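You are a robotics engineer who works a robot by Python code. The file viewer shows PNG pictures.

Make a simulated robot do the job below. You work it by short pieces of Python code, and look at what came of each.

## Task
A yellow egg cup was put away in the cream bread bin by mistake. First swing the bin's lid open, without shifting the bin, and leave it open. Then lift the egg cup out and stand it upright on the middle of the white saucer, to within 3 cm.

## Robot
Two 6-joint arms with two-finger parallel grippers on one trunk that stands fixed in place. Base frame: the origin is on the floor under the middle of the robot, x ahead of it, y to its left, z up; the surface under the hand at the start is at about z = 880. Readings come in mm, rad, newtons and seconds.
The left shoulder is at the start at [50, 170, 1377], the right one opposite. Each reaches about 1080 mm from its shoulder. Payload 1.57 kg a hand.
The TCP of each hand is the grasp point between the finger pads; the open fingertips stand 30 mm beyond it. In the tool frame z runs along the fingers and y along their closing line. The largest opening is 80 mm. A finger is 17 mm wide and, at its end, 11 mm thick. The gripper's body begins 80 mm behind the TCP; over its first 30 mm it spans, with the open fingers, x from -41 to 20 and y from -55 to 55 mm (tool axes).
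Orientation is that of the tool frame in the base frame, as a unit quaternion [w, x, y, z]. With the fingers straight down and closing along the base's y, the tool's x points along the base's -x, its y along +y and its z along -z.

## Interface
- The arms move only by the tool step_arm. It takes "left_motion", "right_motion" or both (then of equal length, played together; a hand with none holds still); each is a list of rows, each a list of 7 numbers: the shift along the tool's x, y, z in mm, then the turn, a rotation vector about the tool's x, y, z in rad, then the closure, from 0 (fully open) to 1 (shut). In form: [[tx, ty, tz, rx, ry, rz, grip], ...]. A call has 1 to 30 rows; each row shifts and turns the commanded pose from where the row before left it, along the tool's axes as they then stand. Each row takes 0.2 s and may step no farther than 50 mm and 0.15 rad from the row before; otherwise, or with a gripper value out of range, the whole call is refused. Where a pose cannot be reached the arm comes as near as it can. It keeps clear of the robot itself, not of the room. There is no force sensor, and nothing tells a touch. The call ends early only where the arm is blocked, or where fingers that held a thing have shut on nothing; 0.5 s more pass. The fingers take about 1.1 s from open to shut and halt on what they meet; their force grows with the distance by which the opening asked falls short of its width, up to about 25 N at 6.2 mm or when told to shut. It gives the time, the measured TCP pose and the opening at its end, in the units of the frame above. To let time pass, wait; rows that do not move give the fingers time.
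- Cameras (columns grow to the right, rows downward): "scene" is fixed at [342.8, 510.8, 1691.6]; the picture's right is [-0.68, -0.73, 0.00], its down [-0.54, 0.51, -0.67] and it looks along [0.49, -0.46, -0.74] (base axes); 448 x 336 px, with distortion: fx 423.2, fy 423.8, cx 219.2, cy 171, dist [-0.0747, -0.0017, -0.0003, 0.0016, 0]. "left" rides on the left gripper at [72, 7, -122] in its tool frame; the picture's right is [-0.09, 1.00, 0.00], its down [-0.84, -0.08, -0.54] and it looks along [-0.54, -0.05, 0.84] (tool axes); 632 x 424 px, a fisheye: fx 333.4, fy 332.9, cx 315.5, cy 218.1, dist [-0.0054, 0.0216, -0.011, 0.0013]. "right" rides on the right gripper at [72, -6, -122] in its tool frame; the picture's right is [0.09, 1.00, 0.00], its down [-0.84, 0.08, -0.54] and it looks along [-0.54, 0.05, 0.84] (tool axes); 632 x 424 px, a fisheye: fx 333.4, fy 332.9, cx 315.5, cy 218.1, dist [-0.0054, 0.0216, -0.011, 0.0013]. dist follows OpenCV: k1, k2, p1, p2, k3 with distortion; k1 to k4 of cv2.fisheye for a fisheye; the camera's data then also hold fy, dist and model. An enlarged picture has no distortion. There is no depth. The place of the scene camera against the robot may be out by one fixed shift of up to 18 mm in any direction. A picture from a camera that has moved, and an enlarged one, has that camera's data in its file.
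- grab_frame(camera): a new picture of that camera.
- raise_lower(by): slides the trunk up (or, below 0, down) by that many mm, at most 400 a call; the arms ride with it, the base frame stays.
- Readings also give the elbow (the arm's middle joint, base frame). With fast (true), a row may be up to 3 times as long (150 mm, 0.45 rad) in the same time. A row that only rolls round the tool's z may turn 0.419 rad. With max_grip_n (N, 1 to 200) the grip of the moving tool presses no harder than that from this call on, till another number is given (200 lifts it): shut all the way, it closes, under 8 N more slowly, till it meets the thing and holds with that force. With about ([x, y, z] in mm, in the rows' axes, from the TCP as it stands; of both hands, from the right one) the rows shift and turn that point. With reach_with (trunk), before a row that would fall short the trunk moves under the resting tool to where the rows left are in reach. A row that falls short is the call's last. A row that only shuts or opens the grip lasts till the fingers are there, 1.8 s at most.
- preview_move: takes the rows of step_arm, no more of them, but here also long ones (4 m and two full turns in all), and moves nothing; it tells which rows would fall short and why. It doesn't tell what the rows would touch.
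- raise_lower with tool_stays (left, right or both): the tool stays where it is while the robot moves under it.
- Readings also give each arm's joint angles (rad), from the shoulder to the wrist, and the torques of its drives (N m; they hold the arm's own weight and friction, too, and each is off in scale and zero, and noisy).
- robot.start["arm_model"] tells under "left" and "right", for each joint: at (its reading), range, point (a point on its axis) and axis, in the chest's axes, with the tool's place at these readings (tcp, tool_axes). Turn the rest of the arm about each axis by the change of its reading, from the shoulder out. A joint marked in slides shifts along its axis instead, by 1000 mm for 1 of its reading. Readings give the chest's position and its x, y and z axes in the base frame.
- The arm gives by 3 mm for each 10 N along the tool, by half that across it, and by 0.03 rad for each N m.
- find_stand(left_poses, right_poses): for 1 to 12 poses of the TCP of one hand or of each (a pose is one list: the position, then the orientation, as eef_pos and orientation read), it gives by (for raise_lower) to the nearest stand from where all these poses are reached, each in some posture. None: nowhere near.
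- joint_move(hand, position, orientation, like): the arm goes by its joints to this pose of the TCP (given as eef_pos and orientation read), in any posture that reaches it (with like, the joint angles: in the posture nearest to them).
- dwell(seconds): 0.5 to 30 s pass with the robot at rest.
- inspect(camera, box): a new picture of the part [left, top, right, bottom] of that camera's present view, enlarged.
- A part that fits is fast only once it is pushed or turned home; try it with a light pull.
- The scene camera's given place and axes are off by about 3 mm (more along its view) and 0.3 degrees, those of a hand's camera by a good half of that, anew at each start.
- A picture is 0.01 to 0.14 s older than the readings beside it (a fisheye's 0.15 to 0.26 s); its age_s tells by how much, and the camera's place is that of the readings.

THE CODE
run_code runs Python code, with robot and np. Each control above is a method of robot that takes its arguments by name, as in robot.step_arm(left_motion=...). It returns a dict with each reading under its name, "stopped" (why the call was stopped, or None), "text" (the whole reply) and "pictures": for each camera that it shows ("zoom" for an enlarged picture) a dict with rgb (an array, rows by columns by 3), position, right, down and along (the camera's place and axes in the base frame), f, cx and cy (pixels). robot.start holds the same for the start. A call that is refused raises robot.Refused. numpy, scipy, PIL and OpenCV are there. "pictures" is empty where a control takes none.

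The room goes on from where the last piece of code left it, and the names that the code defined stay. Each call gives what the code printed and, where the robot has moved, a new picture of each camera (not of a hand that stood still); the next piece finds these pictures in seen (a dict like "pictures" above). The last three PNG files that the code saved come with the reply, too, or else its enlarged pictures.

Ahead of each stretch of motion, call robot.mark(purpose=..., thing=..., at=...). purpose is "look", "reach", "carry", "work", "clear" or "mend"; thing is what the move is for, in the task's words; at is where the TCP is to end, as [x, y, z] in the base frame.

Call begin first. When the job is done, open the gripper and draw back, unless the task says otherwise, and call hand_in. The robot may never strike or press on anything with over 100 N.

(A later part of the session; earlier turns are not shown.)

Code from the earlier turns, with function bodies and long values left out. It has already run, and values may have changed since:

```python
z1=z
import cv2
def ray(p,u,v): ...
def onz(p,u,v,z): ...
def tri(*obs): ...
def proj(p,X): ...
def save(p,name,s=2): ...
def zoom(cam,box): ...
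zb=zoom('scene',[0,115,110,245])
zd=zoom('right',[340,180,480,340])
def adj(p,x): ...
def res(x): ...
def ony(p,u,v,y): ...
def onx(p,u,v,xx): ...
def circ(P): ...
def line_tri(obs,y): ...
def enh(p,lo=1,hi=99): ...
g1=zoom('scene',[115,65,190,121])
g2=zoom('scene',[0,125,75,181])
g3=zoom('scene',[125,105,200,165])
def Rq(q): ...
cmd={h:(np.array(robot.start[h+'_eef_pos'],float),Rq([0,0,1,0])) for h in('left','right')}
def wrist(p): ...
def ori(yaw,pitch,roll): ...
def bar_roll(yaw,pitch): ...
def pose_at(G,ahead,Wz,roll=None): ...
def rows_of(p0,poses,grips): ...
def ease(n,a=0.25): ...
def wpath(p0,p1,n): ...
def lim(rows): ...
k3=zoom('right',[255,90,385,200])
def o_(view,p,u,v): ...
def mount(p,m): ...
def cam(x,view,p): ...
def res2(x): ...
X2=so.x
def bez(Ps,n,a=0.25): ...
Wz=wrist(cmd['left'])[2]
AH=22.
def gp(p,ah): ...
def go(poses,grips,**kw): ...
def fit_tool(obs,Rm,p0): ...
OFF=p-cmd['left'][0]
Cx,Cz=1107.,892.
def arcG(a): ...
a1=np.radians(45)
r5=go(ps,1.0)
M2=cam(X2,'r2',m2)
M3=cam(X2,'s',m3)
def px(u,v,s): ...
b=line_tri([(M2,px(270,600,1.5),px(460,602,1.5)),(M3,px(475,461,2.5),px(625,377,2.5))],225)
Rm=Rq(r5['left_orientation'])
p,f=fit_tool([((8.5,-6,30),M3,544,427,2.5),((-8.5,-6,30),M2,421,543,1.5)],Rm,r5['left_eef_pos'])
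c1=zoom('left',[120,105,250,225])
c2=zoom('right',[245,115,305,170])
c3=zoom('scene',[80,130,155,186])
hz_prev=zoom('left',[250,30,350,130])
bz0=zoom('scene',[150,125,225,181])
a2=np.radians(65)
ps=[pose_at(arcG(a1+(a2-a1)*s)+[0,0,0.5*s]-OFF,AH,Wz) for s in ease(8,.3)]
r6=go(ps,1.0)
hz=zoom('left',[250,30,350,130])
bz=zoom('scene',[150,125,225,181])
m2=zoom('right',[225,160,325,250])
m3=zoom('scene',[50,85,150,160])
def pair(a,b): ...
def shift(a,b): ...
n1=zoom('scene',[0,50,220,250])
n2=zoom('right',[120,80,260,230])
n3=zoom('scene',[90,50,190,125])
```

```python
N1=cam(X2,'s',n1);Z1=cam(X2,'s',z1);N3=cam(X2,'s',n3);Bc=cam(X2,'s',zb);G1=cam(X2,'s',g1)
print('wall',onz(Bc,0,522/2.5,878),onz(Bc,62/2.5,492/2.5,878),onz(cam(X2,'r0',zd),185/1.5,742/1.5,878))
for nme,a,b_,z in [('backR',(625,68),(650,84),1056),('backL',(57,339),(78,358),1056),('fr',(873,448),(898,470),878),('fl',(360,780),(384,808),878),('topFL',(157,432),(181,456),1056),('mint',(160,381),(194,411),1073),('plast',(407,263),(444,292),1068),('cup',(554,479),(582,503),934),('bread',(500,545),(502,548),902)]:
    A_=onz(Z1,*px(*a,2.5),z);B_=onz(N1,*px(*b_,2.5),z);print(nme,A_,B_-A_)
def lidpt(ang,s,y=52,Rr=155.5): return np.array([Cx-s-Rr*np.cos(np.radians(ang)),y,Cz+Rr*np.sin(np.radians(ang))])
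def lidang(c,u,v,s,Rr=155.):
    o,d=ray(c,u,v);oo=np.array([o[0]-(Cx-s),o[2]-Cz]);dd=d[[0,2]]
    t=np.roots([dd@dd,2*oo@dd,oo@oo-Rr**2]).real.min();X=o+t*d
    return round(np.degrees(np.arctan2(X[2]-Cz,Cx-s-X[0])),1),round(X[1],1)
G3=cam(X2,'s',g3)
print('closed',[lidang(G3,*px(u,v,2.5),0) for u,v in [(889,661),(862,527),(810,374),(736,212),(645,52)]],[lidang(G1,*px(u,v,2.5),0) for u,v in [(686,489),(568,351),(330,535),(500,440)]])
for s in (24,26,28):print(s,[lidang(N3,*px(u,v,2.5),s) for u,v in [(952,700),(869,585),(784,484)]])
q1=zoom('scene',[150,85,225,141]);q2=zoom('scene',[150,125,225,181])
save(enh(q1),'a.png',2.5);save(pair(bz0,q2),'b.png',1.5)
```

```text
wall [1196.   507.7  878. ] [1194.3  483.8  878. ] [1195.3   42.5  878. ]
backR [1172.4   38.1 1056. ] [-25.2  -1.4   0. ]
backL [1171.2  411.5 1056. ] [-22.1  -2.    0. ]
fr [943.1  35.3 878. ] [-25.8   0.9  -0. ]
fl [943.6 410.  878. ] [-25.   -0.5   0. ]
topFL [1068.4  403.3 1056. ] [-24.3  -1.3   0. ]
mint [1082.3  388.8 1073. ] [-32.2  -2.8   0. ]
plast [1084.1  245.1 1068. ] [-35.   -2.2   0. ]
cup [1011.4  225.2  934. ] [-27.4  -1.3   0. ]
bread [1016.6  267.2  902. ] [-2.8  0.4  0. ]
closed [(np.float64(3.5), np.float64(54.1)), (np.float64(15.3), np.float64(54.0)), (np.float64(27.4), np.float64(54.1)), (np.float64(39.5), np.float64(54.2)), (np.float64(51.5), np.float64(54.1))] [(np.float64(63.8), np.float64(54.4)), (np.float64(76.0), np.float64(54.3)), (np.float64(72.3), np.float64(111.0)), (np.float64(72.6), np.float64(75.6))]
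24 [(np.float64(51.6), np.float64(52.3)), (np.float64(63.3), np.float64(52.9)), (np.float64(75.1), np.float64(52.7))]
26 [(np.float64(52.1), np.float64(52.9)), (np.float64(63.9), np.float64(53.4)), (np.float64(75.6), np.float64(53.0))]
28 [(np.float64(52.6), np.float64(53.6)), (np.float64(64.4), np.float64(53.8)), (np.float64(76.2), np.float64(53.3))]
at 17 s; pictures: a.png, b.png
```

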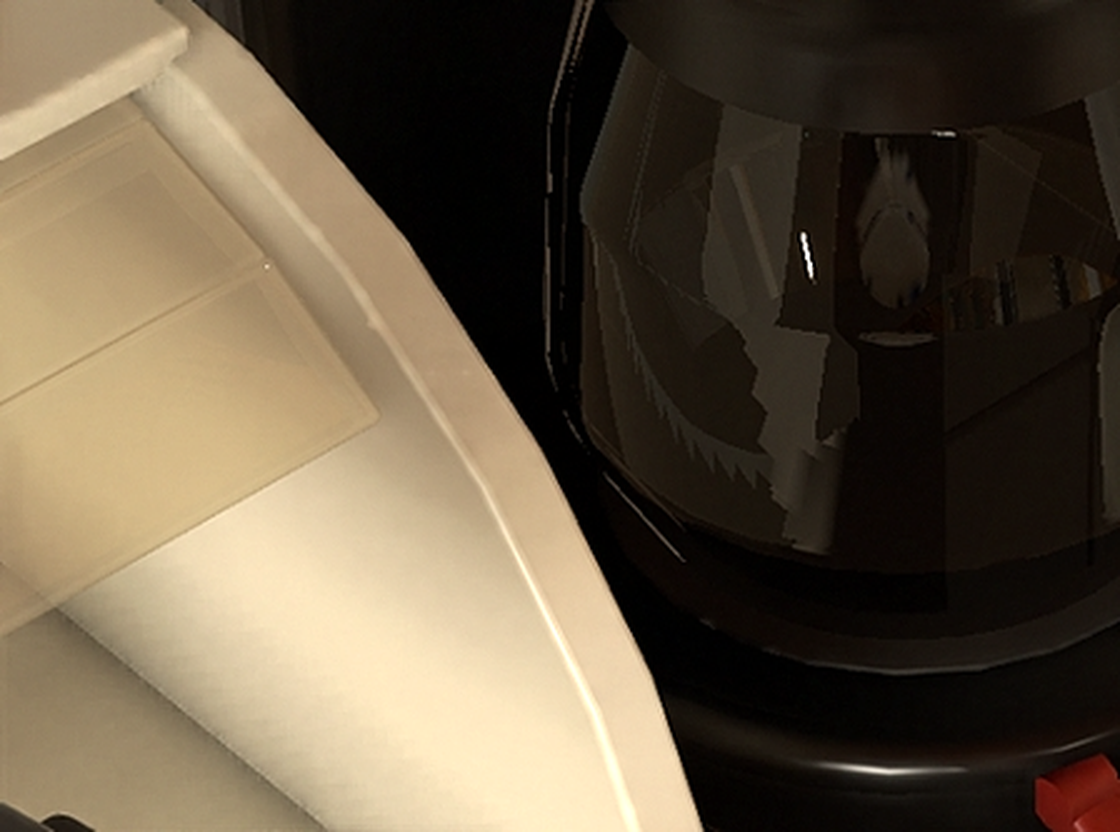

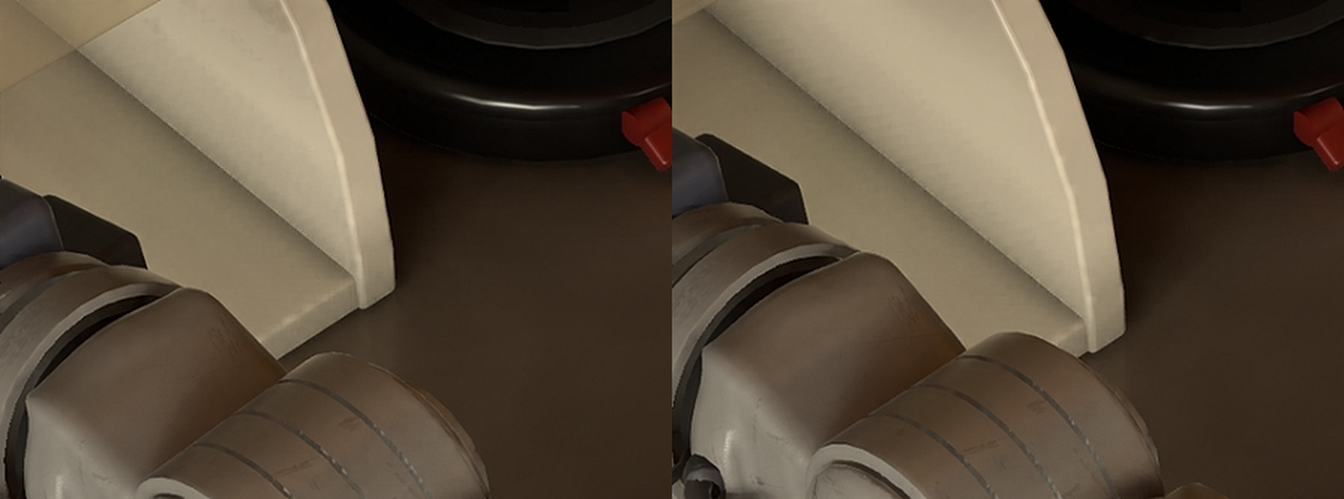

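```python
M2=cam(X2,'r2',m2);M3=cam(X2,'s',m3);print(m2['position'],k3['position'])
b=line_tri([(M2,px(340,547,1.5),px(520,545,1.5)),(M3,px(520,725,2.5),px(930,485,2.5))],224);print(b,np.hypot(1082-b[0],b[1]-Cz),np.degrees(np.arctan2(b[1]-Cz,1082-b[0])))
Rm=Rq(r6['left_orientation'])
p,f=fit_tool([((8.5,-6,30),M3,685,655,2.5),((-8.5,-6,30),M2,460,480,1.5)],Rm,r6['left_eef_pos'])
print(p,f,'bar in tool',Rm.T@(np.array([b[0],224,b[1]])-p))
# same with the right camera held at its fitted pose (it has not moved)
def rcam(z):
    q=dict(z)
    for k in('position','right','down','along'):q[k]=k3[k]
    return cam(X2,'r2',q)
M2=rcam(m2)
b=line_tri([(M2,px(340,547,1.5),px(520,545,1.5)),(M3,px(520,725,2.5),px(930,485,2.5))],224);print(b,np.hypot(1082-b[0],b[1]-Cz),np.degrees(np.arctan2(b[1]-Cz,1082-b[0])))
p,f=fit_tool([((8.5,-6,30),M3,685,655,2.5),((-8.5,-6,30),M2,460,480,1.5)],Rm,r6['left_eef_pos'])
print(p,f,'bar in tool',Rm.T@(np.array([b[0],224,b[1]])-p))
print(wrist((np.array(r6['left_eef_pos']),Rm)),wrist((np.array(r5['left_eef_pos']),Rq(r5['left_orientation']))),Rm*100)
for dz in(-4,-3,-2,-1,0,1,2,3,4):
    print(dz,robot.preview_move(left_motion=[[float(a) for a in np.r_[Rm.T@[-10,0,dz],0,0,0,1]]])['text'][:140])
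for dz in(-20,20):
    print(dz,robot.preview_move(left_motion=[[float(a) for a in np.r_[Rm.T@[0,0,dz],0,0,0,1]]])['text'][:140])
```

```text
[ 547.8 -137.8  968.6] [ 547.1 -135.4  968.4]
[ 984.7 1039.2] 176.3893280710263 56.53840256123346
[ 968.3  219.  1036.3] [ 3.   3.5  1.5  2.3 -2.3 -3.6] bar in tool [ 4.   5.4 16.1]
[ 984.8 1039.1] 176.36178930541374 56.54015745960158
[ 966.6  220.2 1036.8] [ 2.3  2.7  1.1  1.8 -1.8 -2.7] bar in tool [ 2.7  5.2 17.7]
[ 757.   207.5 1076.2] [ 751.1  211.4 1075.9] [[ -6.3  16.   98.5]
 [ 99.8  -0.3   6.4]
 [  1.3  98.7 -15.9]]
-4 every row is in reach
-3 every row is in reach
-2 every row is in reach
-1 every row is in reach
0 every row is in reach
1 every row is in reach
2 every row is in reach
3 every row is in reach
4 left hand would fall short: row 1 (row 1: the arm can't take that pose from this posture; short by 6.0 mm and 0.0 rad; no clear posture reac
-20 left hand would fall short: row 1 (row 1: the arm can't take that pose from this posture; short by 19.0 mm and 0.0 rad; no clear posture rea
20 left hand would fall short: row 1 (row 1: the arm can't take that pose from this posture; short by 20.0 mm and 0.0 rad; no clear posture rea
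at 17 s; pictures: scene
```

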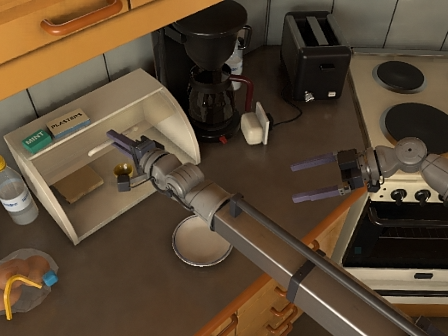

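```python
pm=np.array(r6['left_eef_pos']);OFF=np.array([-1.3,-1.8,wrist((pm,Rm))[2]-Wz]);print(OFF)
cmd['left']=(pm-OFF,Rm)
A2=14.5;G0=gp(cmd['left'],A2);b0=np.radians(56.3);b1=b0-np.radians(6.6)
def rel(a,dr): return np.array([175.5*np.cos(b0)-(175.5+dr)*np.cos(a),0,(175.5+dr)*np.sin(a)-175.5*np.sin(b0)])
ps=[pose_at(G0+rel(b0+(b1-b0)*s,1.0*min(1,2*s)),A2,Wz) for s in ease(5,.4)]
print(np.array(rows_of(cmd['left'],ps,1))*[1,1,1,1000,1000,1000,1])
robot.mark(purpose='mend',thing="bread bin's lid",at=[float(a) for a in ps[-1][0]+OFF])
r7=go(ps+[ps[-1]],[1.0]*5+[0.84])
m2=zoom('right',[225,150,325,240]);q3=zoom('scene',[150,85,225,141]);q4=zoom('scene',[150,125,225,181])
save(m2,'a.png',1.5);save(enh(q3),'b.png',2.5);save(pair(q2,q4),'c.png',1.5)
```

```text
[-1.3 -1.8  2. ]
[[ 0.2 -1.  -1.3  3.4 -7.3 -2.6  1. ]
 [ 0.2 -3.  -4.  10.8  0.2  0.6  1. ]
 [ 0.3 -4.5 -4.9 16.5  0.2  1.   1. ]
 [ 0.2 -3.7 -3.3 13.9  0.1  0.8  1. ]
 [ 0.1 -1.3 -1.   4.7  0.   0.3  1. ]]
None t 18.4 pos [959.9, 224.4, 1033.5] exp [ 957.   221.8 1030.5] w 11.9 drot [-20.4   1.7   0.2] 
 [0.059, 0.0, 0.148, 0.148, -0.002, -0.187, -1.583] [1.12, -0.02, -3.43, -3.06, 0.06, -0.64, 0.02] [0.4, 0.3, 1075.2]
at 18 s; pictures: scene, left, a.png, b.png, c.png
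```

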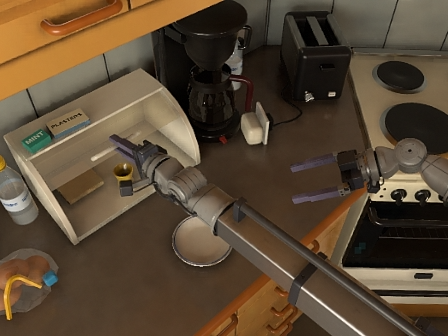

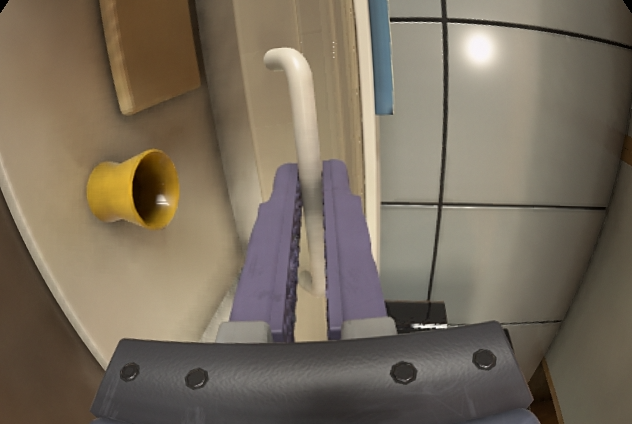

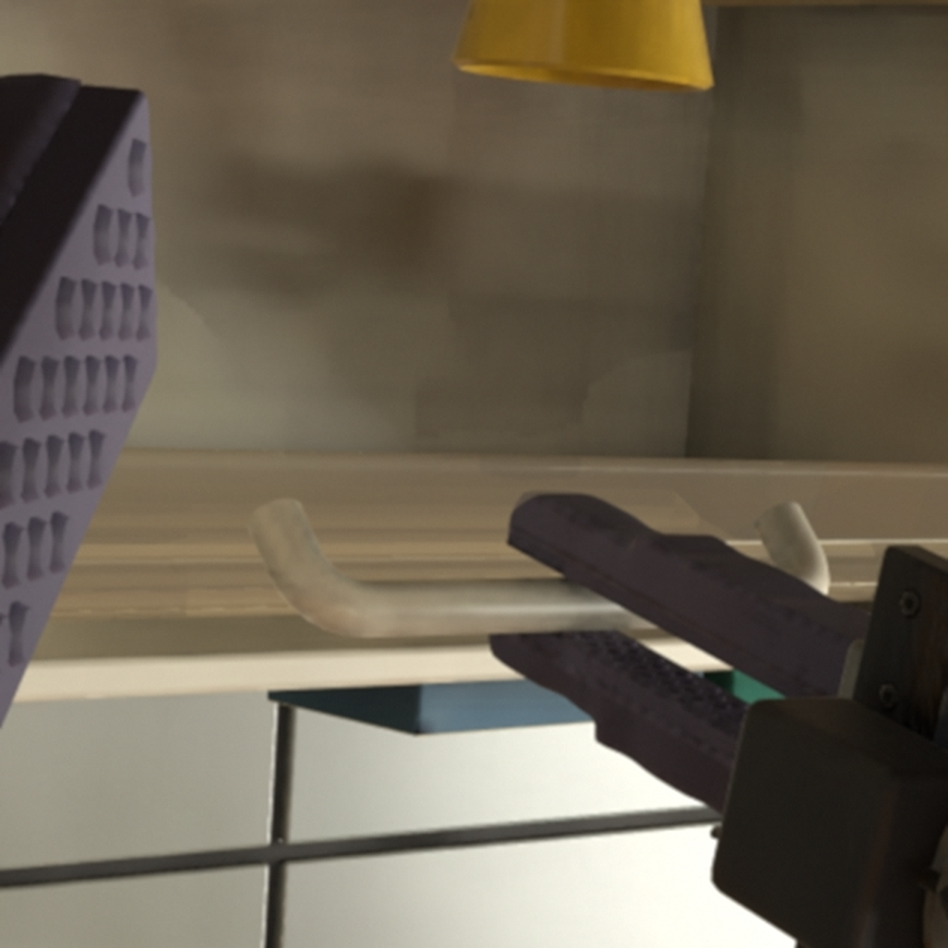

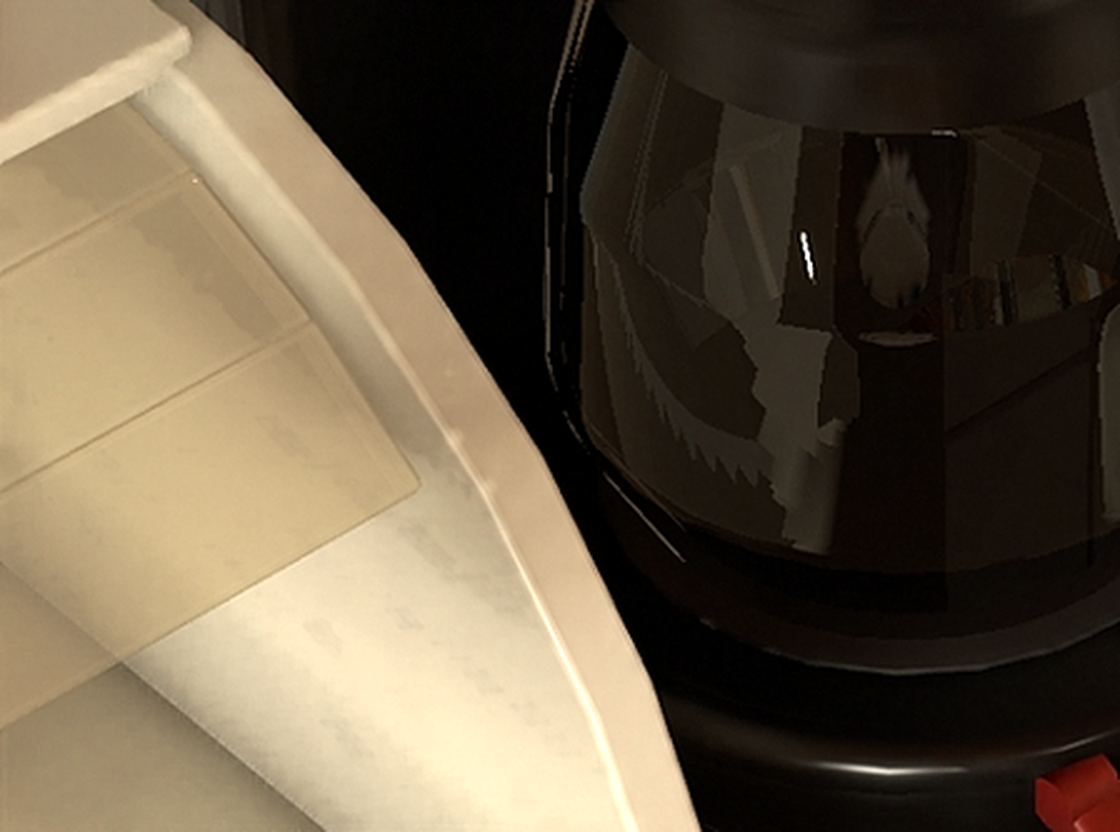

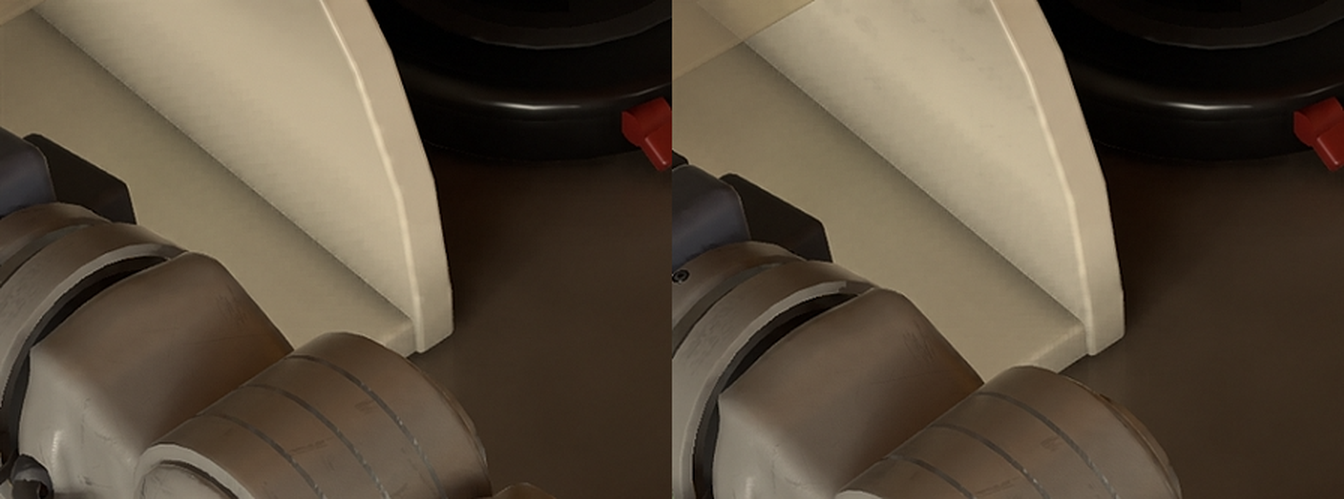

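```python
import re
def short(t):
    s=robot.preview_move(left_motion=[[float(a) for a in t]+[0,0,0,0.84]])['text'];m=re.search(r'short by ([\d.]+) mm and ([\d.]+)',s);return m.groups() if m else s
Mc=cmd['left'][1];print('my pitch',np.arcsin(-Mc[2,2]))
for d in ([0,0,30],[0,0,-30],[-250,-15,30],[-250,-15,-30],[150,9,30],[150,9,-30],[220,13,0],[-340,-20,0]):
    print(d,short(Mc.T@np.array(d,float)))
print(wrist(cmd['left']))
Q3=cam(X2,'s',q3);print([lidang(Q3,*px(u,v,2.5),25) for u,v in [(419,489),(315,322),(200,175)]],[lidang(Q3,*px(u,v,2.5),25) for u,v in [(379,418),(268,262),(146,118)]])
m1=zoom('left',[250,110,390,250]);save(m1,'a.png',1.5)
```

```text
my pitch 0.20931697209558192
[0, 0, 30] ('30.0', '0.0')
[0, 0, -30] ('29.0', '0.0')
[-250, -15, 30] ('232.0', '0.0')
[-250, -15, -30] ('221.0', '0.0')
[150, 9, 30] ('142.0', '0.0')
[150, 9, -30] ('134.0', '0.0')
[220, 13, 0] ('43.0', '0.0')
[-340, -20, 0] ('55.0', '0.0')
[ 743.5  210.9 1074.2]
[(np.float64(46.8), np.float64(53.4)), (np.float64(58.7), np.float64(52.8)), (np.float64(70.5), np.float64(52.7))] [(np.float64(51.7), np.float64(52.9)), (np.float64(63.4), np.float64(53.2)), (np.float64(75.7), np.float64(53.0))]
at 18 s; pictures: scene, a.png
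```

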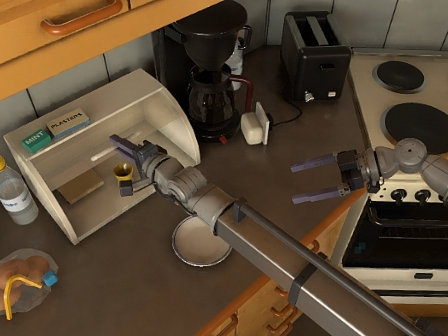

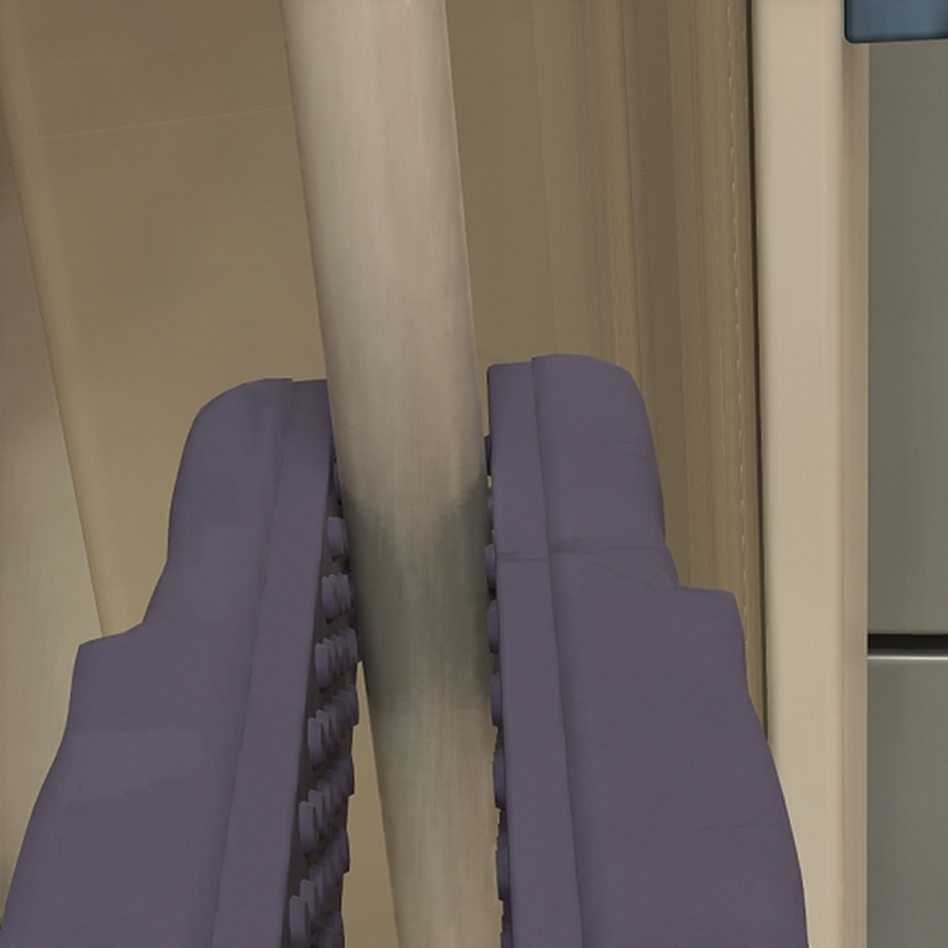

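```python
G0=gp(cmd['left'],A2);zt=Rq(r7['left_orientation'])[:,2];yt=Rq(r7['left_orientation'])[:,1]
ps=[pose_at(G0+up*yt-bk*zt,A2,Wz) for up,bk in [(4,1),(5,4.5),(5.3,11),(5,20),(4,29),(2.5,35)]]
robot.mark(purpose='clear',thing="bread bin's lid",at=[float(a) for a in ps[-1][0]+OFF])
r8=go(ps,[.79,.74,.7,.7,.7,.7])
m2=zoom('right',[245,130,365,230]);q5=zoom('scene',[150,85,225,141]);q6=zoom('scene',[150,125,225,181]);m3=zoom('scene',[80,120,160,190])
save(m2,'a.png',1.5);save(np.vstack([pair(q3,q5),pair(q4,q6)]),'b.png',1.5);save(m3,'c.png',2.5)
```

```text
None t 20.0 pos [925.4, 224.1, 1039.0] exp [ 923.1  219.7 1039. ] w 24.5 drot [-5.1 -1.  -2. ] 
 [0.061, 0.0, 0.129, 0.129, 0.026, -0.162, -1.604] [-0.26, -0.02, -3.13, -3.17, 0.12, 0.78, 0.07] [0.9, 0.5, 1075.1]
at 20 s; pictures: scene, left, a.png, b.png, c.png
```

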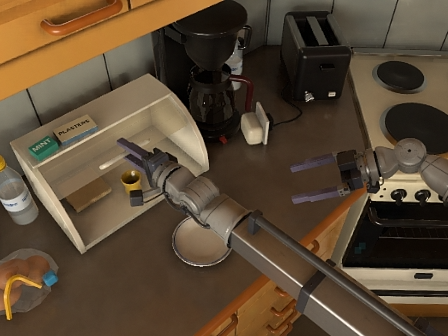

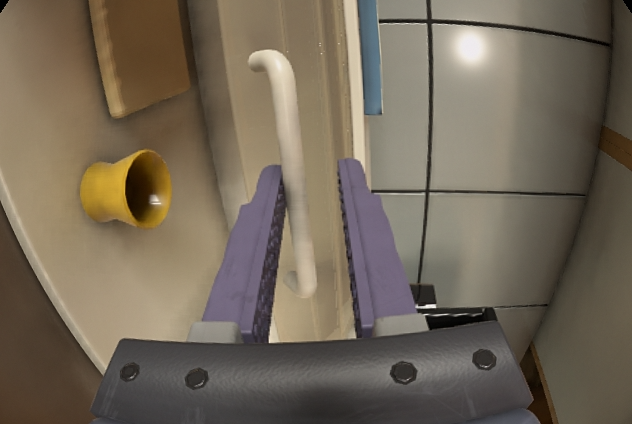

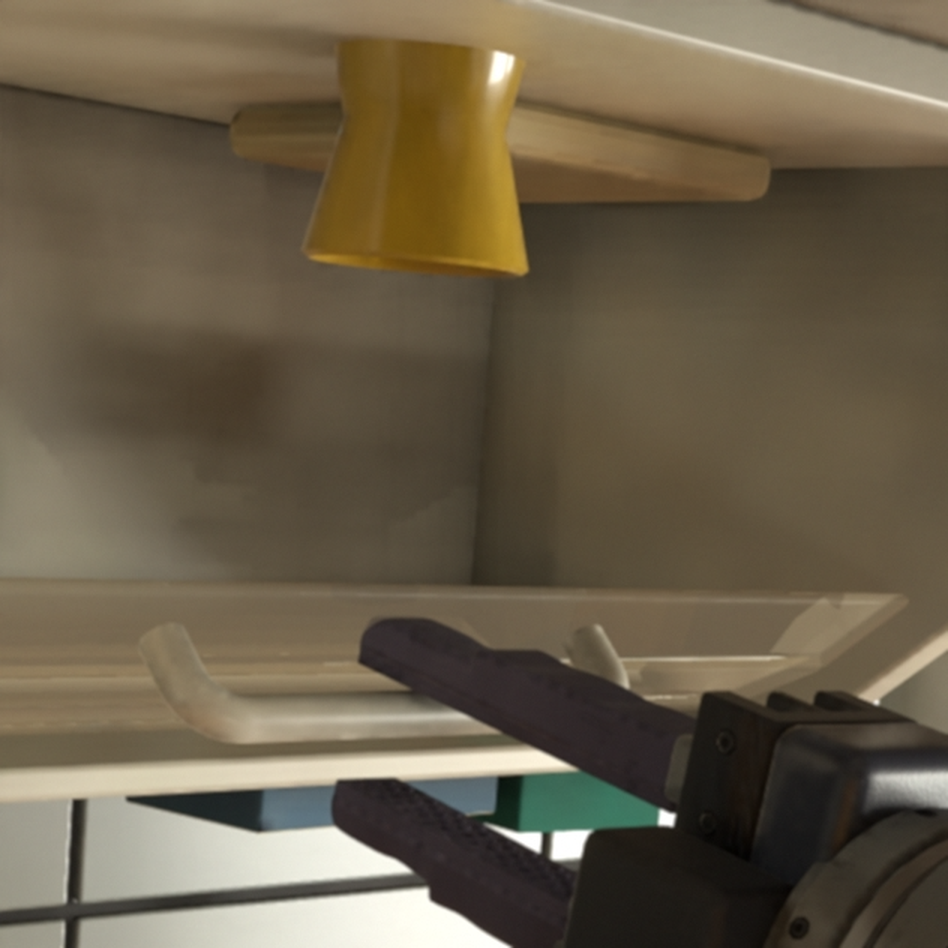

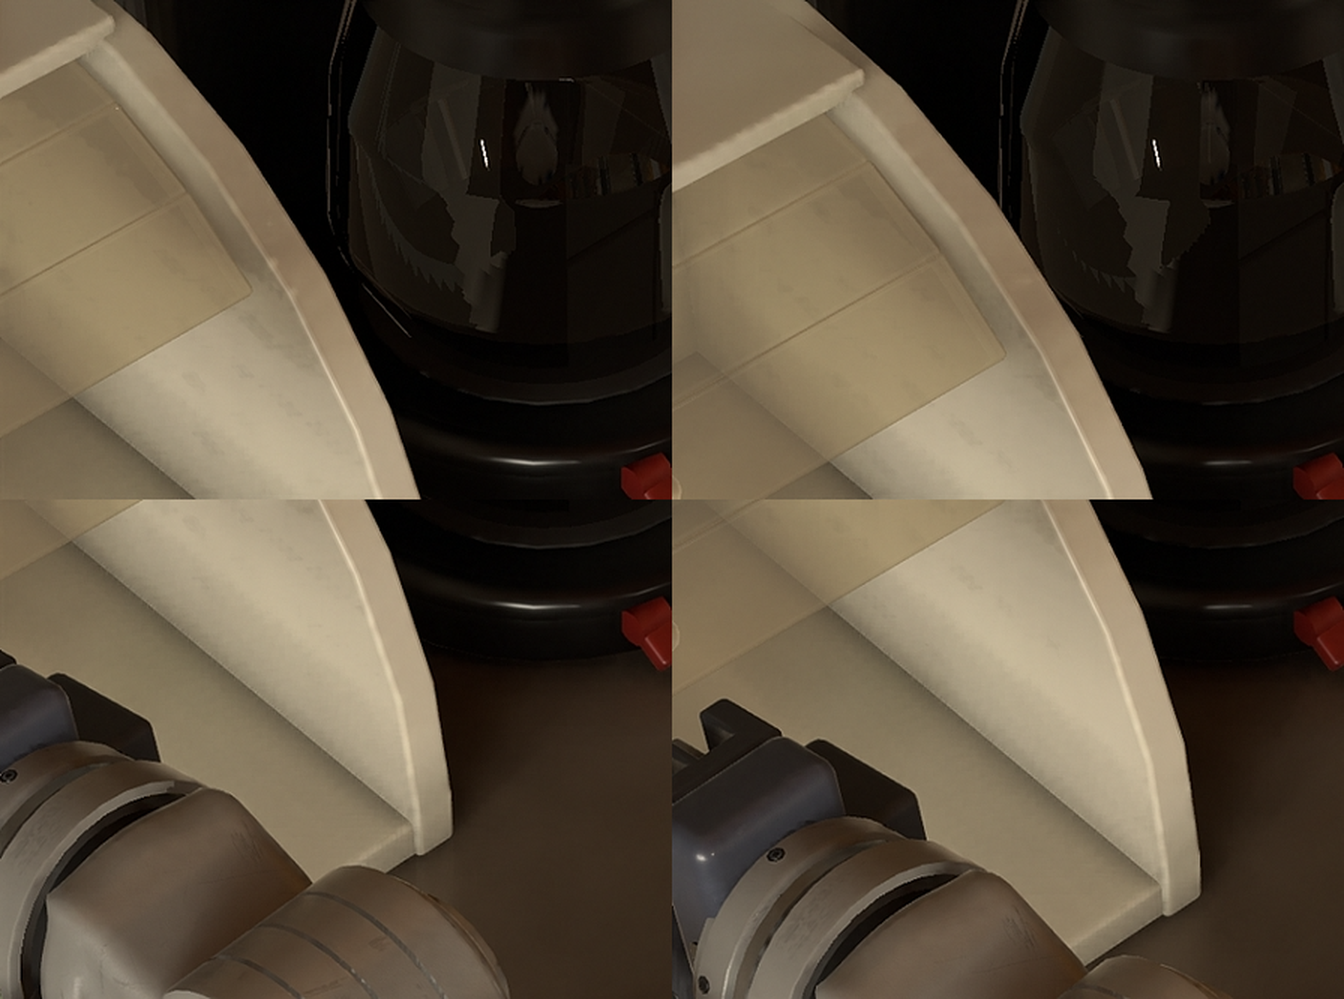

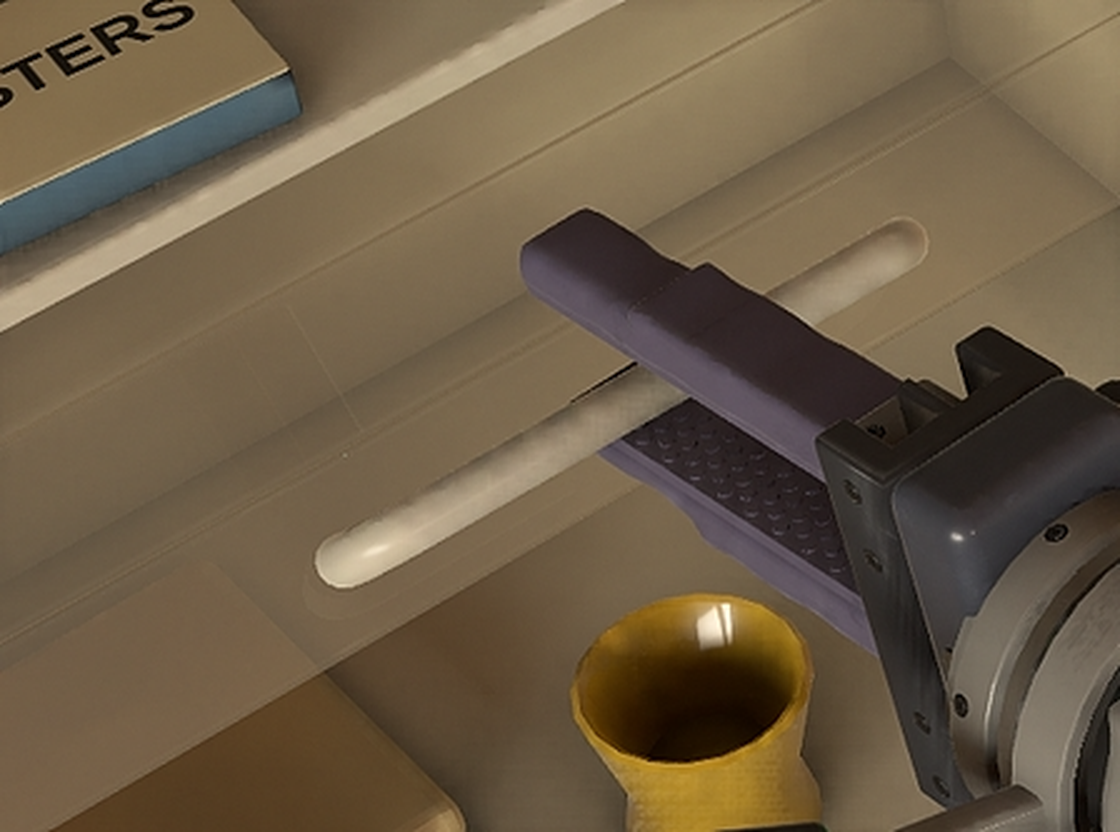

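```python
def binstate(show=True):
    z=zoom('scene',[0,50,230,260]);return z
n4=zoom('scene',[0,50,230,260]);n5=zoom('scene',[45,205,120,261]);n6=zoom('right',[275,180,325,225])
save(n4,'a.png',2.5);save(n5,'b.png',2.5);save(enh(n6),'c.png',1.5)
Q6=cam(X2,'s',q6)
print('fr inner now',onz(Q6,*px(1166-672,917-500,1.5),878),'before',onz(Q6,*px(419,855-500,1.5),878),'start',onz(Q6,*px(361,309,1.5),878))
Q5=cam(X2,'s',q5);print([lidang(Q5,*px(u-672,v,1.5),55) for u,v in [(1006,356),(941,254),(870,161)]])
M2=rcam(m2);M3=cam(X2,'s',m3)
b=line_tri([(M2,px(260,718,1.5),px(410,715,1.5)),(M3,px(410,527,2.5),px(870,258,2.5))],224);print(b)
Rm=Rq(r8['left_orientation'])
p,f=fit_tool([((8.5,-13.2,30),M3,571,401,2.5),((-8.5,-13.2,30),M2,359,660,1.5),((-8.5,13.2,30),M2,337,781,1.5)],Rm,r8['left_eef_pos'])
print(p,f,'bar in tool',Rm.T@(np.array([b[0],224,b[1]])-p))
```

```text
fr inner now [884.4  48.6 878. ] before [917.5  48.6 878. ] start [943.1  49.1 878. ]
[(np.float64(45.3), np.float64(51.3)), (np.float64(57.4), np.float64(51.6)), (np.float64(69.5), np.float64(51.3))]
[ 940.4 1029.2]
[ 928.8  221.7 1037.8] [ 0.   0.   0.  -0.2  0.3  0.1  0.2 -0.3 -0.1] bar in tool [ 1.6 -6.6 12.9]
at 20 s; pictures: a.png, b.png, c.png
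```

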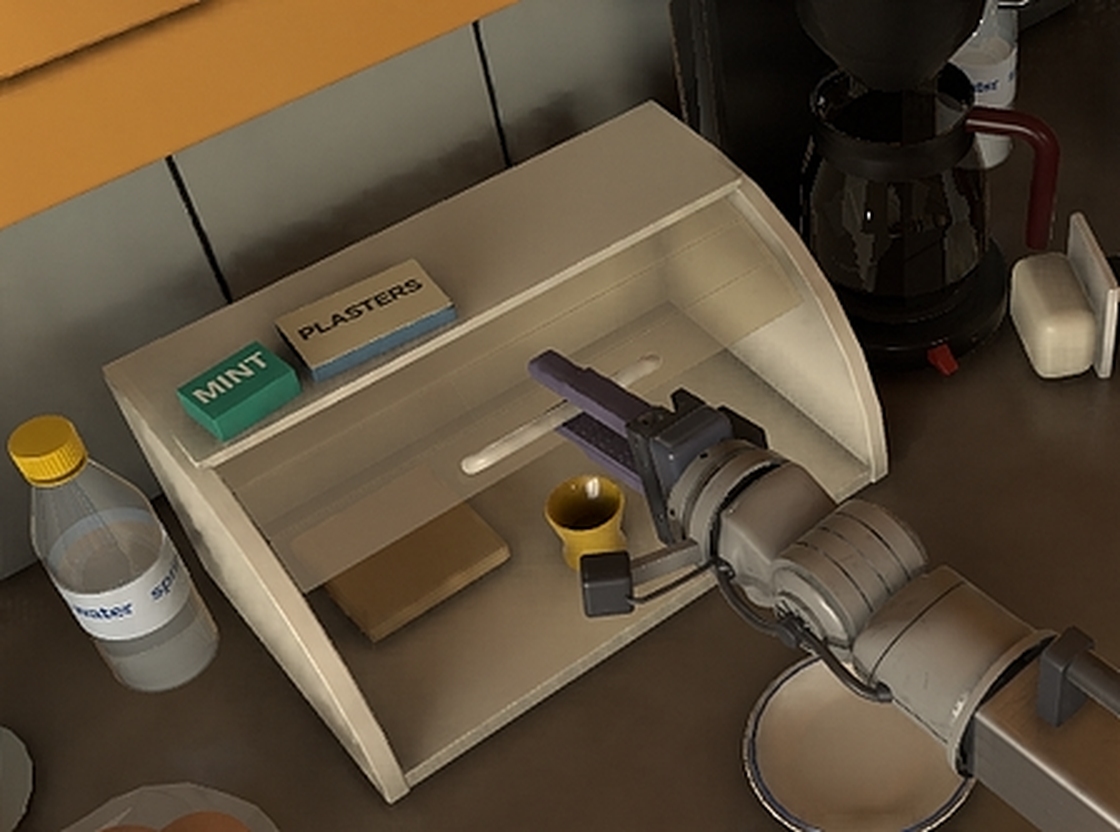

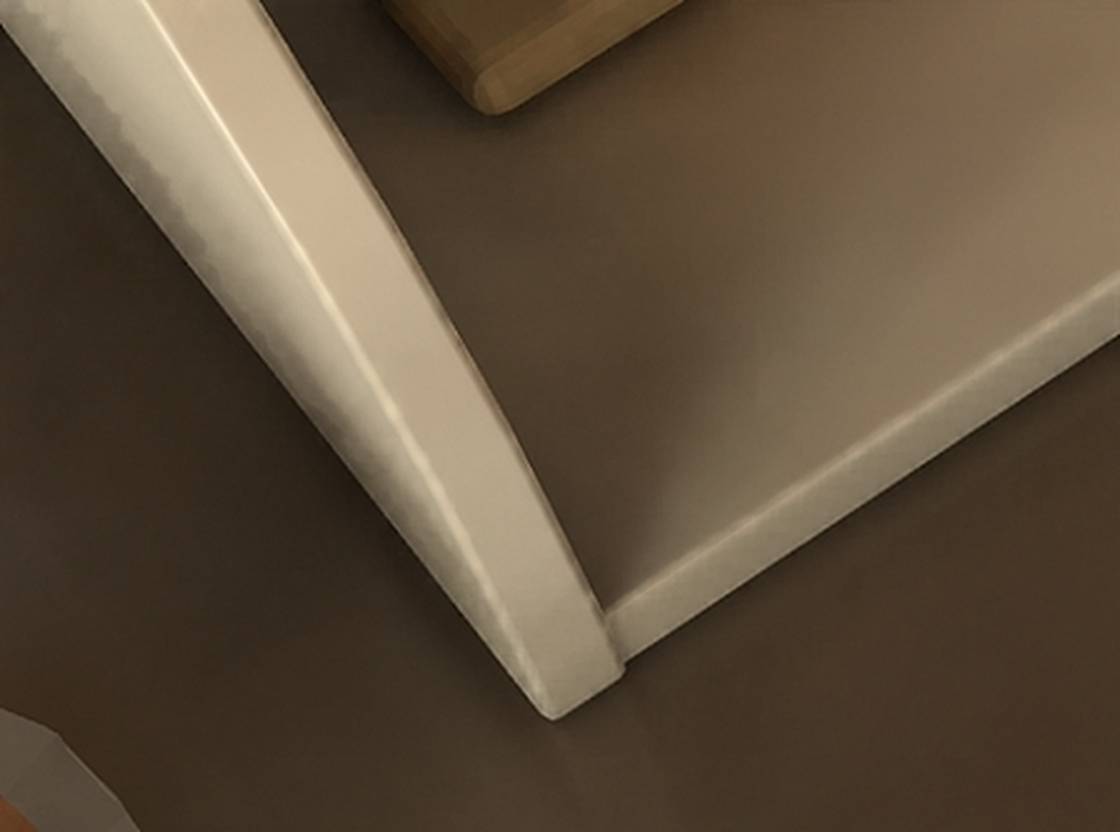

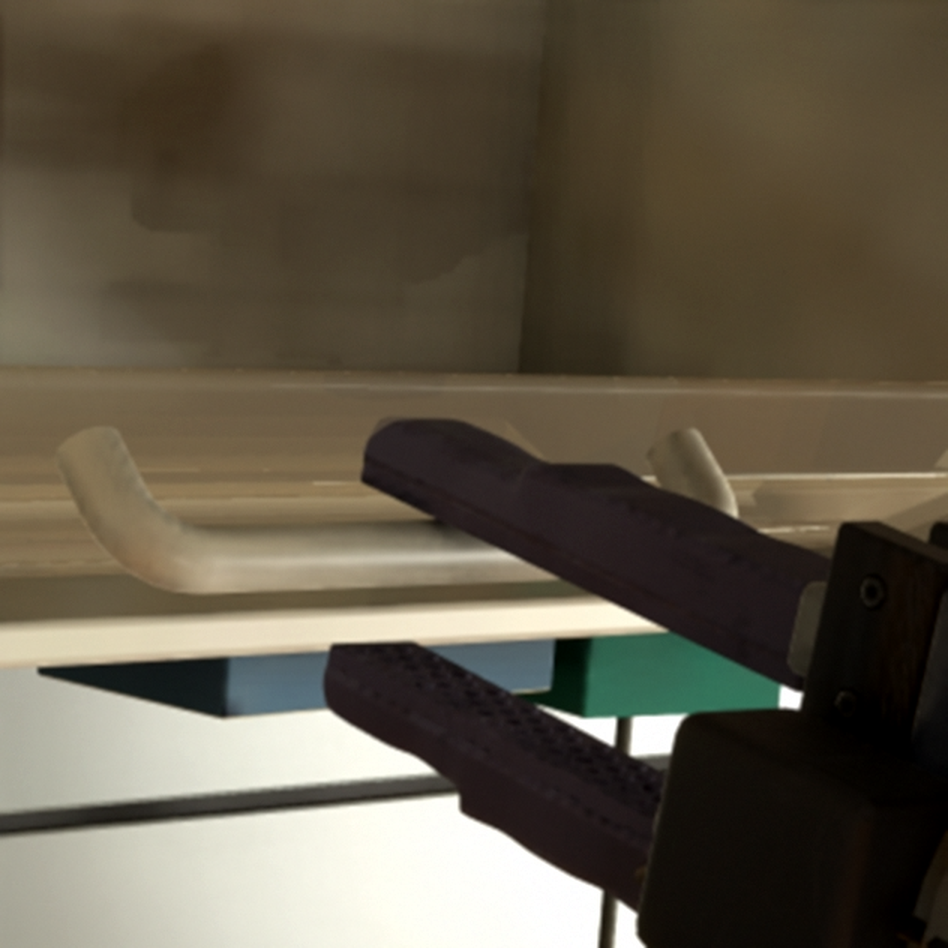

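```python
N5=cam(X2,'s',n5);print('fl outer now',onz(N5,*px(553,721,2.5),878))
def pose_pt(G,T):
    # pose whose tool point T=(0,ty,tz) is at G, wrist at Wz
    G=np.array(G,float);g=G.copy()
    for _ in range(6):
        p_=pose_at(g,T[2],Wz);g=G-T[1]*p_[1][:,1]
    return p_
T0=np.array([0,-6.8,13.]);B0=cmd['left'][0]+cmd['left'][1]@T0;b0=np.radians(50.9)
ps=[]
for ang,ty,tz in [(50.2,-6.8,13),(48.4,-6.8,13),(45.8,-6.8,13),(43,-6.8,13),(40.2,-6.8,13),(37.6,-6.6,13.3),(35.8,-5.8,14.6),(35.1,-4.3,17.5),(35,-2.6,21),(35,-2,23)]:
    ps.append(pose_pt(B0+rel(np.radians(ang),0),[0,ty,tz]))
print(np.array(rows_of(cmd['left'],ps,.7))*[1,1,1,1000,1000,1000,1])
robot.mark(purpose='mend',thing="bread bin's lid",at=[float(a) for a in ps[-1][0]+OFF])
r9=go(ps,.7)
m2=zoom('right',[285,165,345,220]);q7=zoom('scene',[150,110,240,180]);m3=zoom('scene',[90,135,170,195])
save(enh(m2),'a.png',1.5);save(q7,'b.png',2.5);save(m3,'c.png',2.5)
```

```text
fl outer now [888.5 410.6 878. ]
[[ 0.1 -1.5 -1.4  6.   0.   0.3  0.7]
 [ 0.2 -4.1 -3.4 15.8  0.1  0.9  0.7]
 [ 0.3 -6.1 -4.5 23.9  0.1  1.4  0.7]
 [ 0.3 -6.9 -4.3 27.2  0.   1.6  0.7]
 [ 0.2 -7.2 -3.8 28.7 -0.1  1.7  0.7]
 [ 0.2 -7.1 -3.3 28.4 -0.2  1.7  0.7]
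 [ 0.1 -5.7 -3.  21.7 -0.2  1.3  0.7]
 [ 0.  -3.4 -3.5 10.1 -0.1  0.6  0.7]
 [ 0.  -1.9 -3.6  3.2 -0.   0.2  0.7]
 [-0.  -0.6 -2.  -0.4  0.  -0.   0.7]]
None t 22.3 pos [880.5, 222.2, 1002.6] exp [ 880.6  219.1 1004. ] w 24.2 drot [ 3.7 -0.7 -4.5] 
 [0.063, 0.0, 0.112, 0.112, 0.003, -0.335, -1.592] [0.41, 0.0, 0.29, 0.54, 0.05, 0.93, -0.07] [0.4, 0.5, 1075.1]
at 22 s; pictures: scene, left, a.png, b.png, c.png
```

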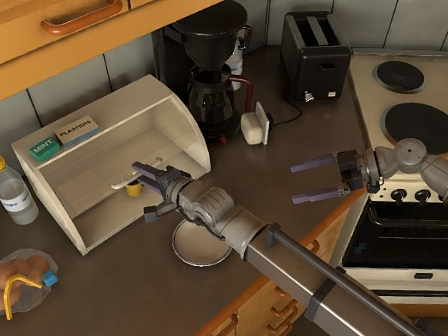

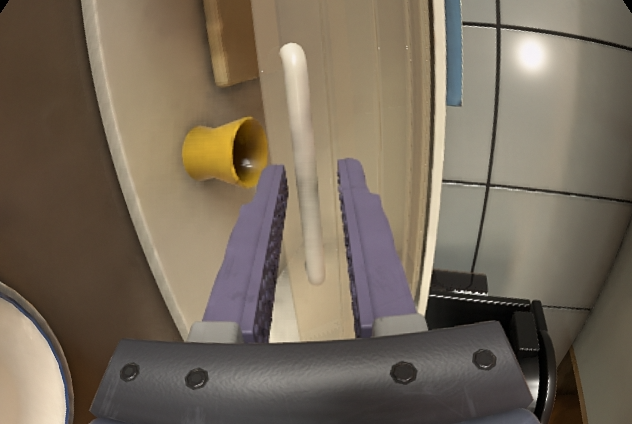

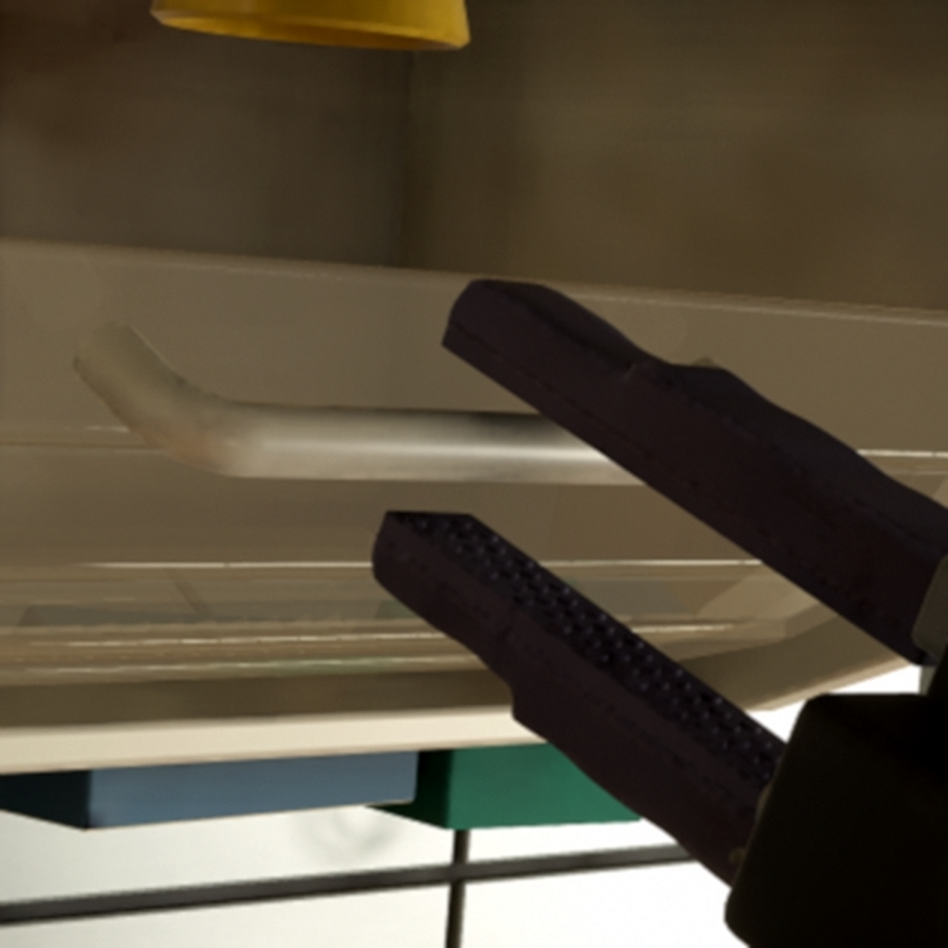

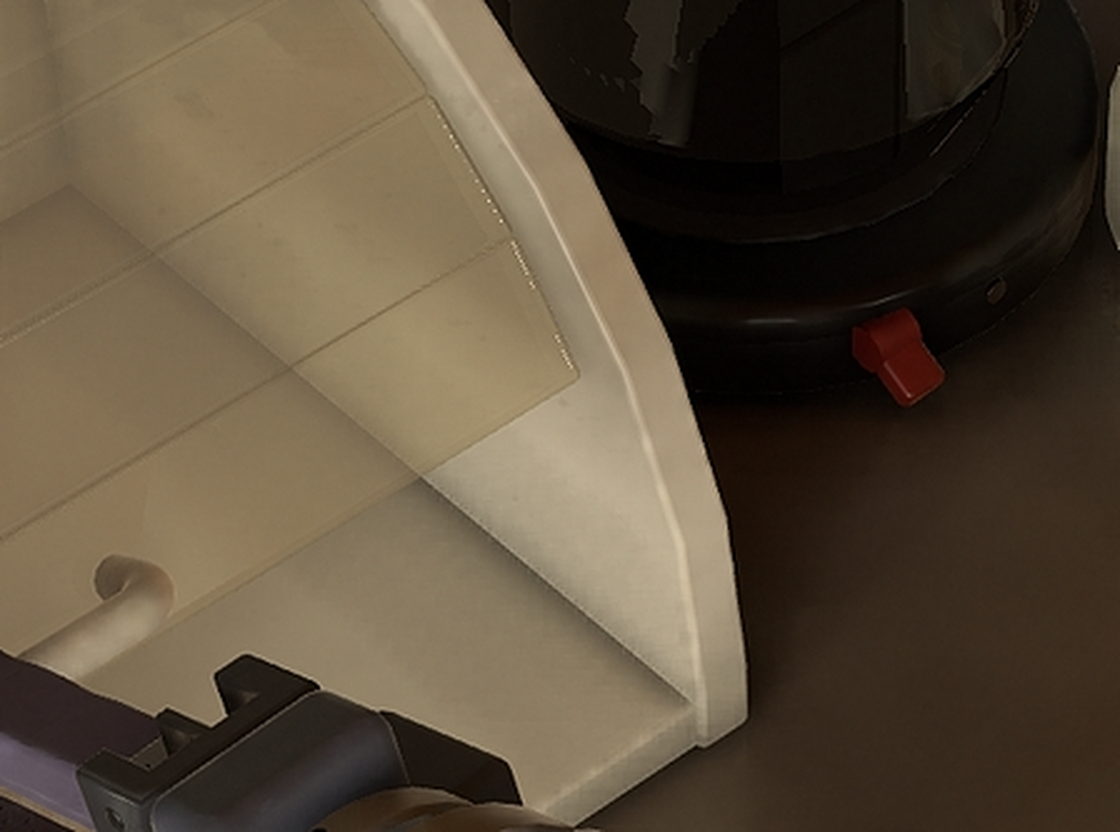

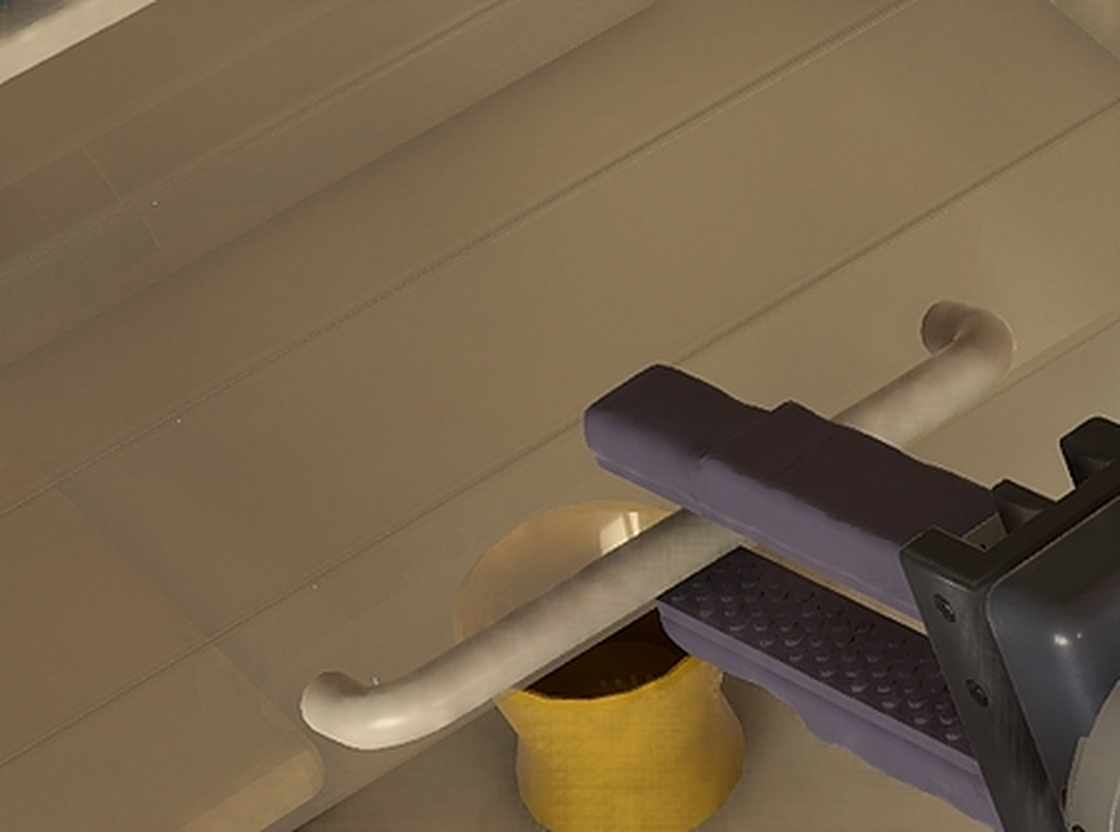

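```python
Q7=cam(X2,'s',q7);fri=onz(Q7,*px(702,748,2.5),878);print('fri',fri,'s',943.1-fri[0])
print([lidang(Q7,*px(u,v,2.5),943.1-fri[0]) for u,v in [(579,375),(513,236),(430,94)]])
M2=rcam(m2);M3=cam(X2,'s',m3)
b=line_tri([(M2,px(270,441,1.5),px(520,448,1.5)),(M3,px(460,686,2.5),px(930,398,2.5))],224);print(b)
Rm=Rq(r9['left_orientation'])
p,f=fit_tool([((8.5,-13.2,30),M3,657,600,2.5),((-8.5,-13.2,30),M2,441,345,1.5),((-8.5,13.2,30),M2,386,513,1.5),((8.5,13.2,30),M2,471,515,1.5)],Rm,r9['left_eef_pos'])
print(p,f,'bar in tool',Rm.T@(np.array([b[0],224,b[1]])-p))
n7=zoom('scene',[45,205,120,261]);m1=zoom('left',[250,110,390,250]);save(pair(n5,n7),'a.png',1.5);save(m1,'b.png',1.5)
print(cmd['left'][0],gp(cmd['left'],23))
```

```text
fri [878.7  48.  878. ] s 64.39172702109317
[(np.float64(30.7), np.float64(52.1)), (np.float64(42.5), np.float64(52.1)), (np.float64(54.8), np.float64(51.7))]
[899.7 993.1]
[ 882.7  220.4 1001.6] [ 0.7  0.8  0.2  0.3 -0.3 -0.2  0.2 -0.2 -0.1  0.1 -0.  -0.5] bar in tool [ 2.5 -2.3 19.1]
[ 881.9  220.9 1002. ] [903.6 222.3 994.4]
at 22 s; pictures: a.png, b.png
```

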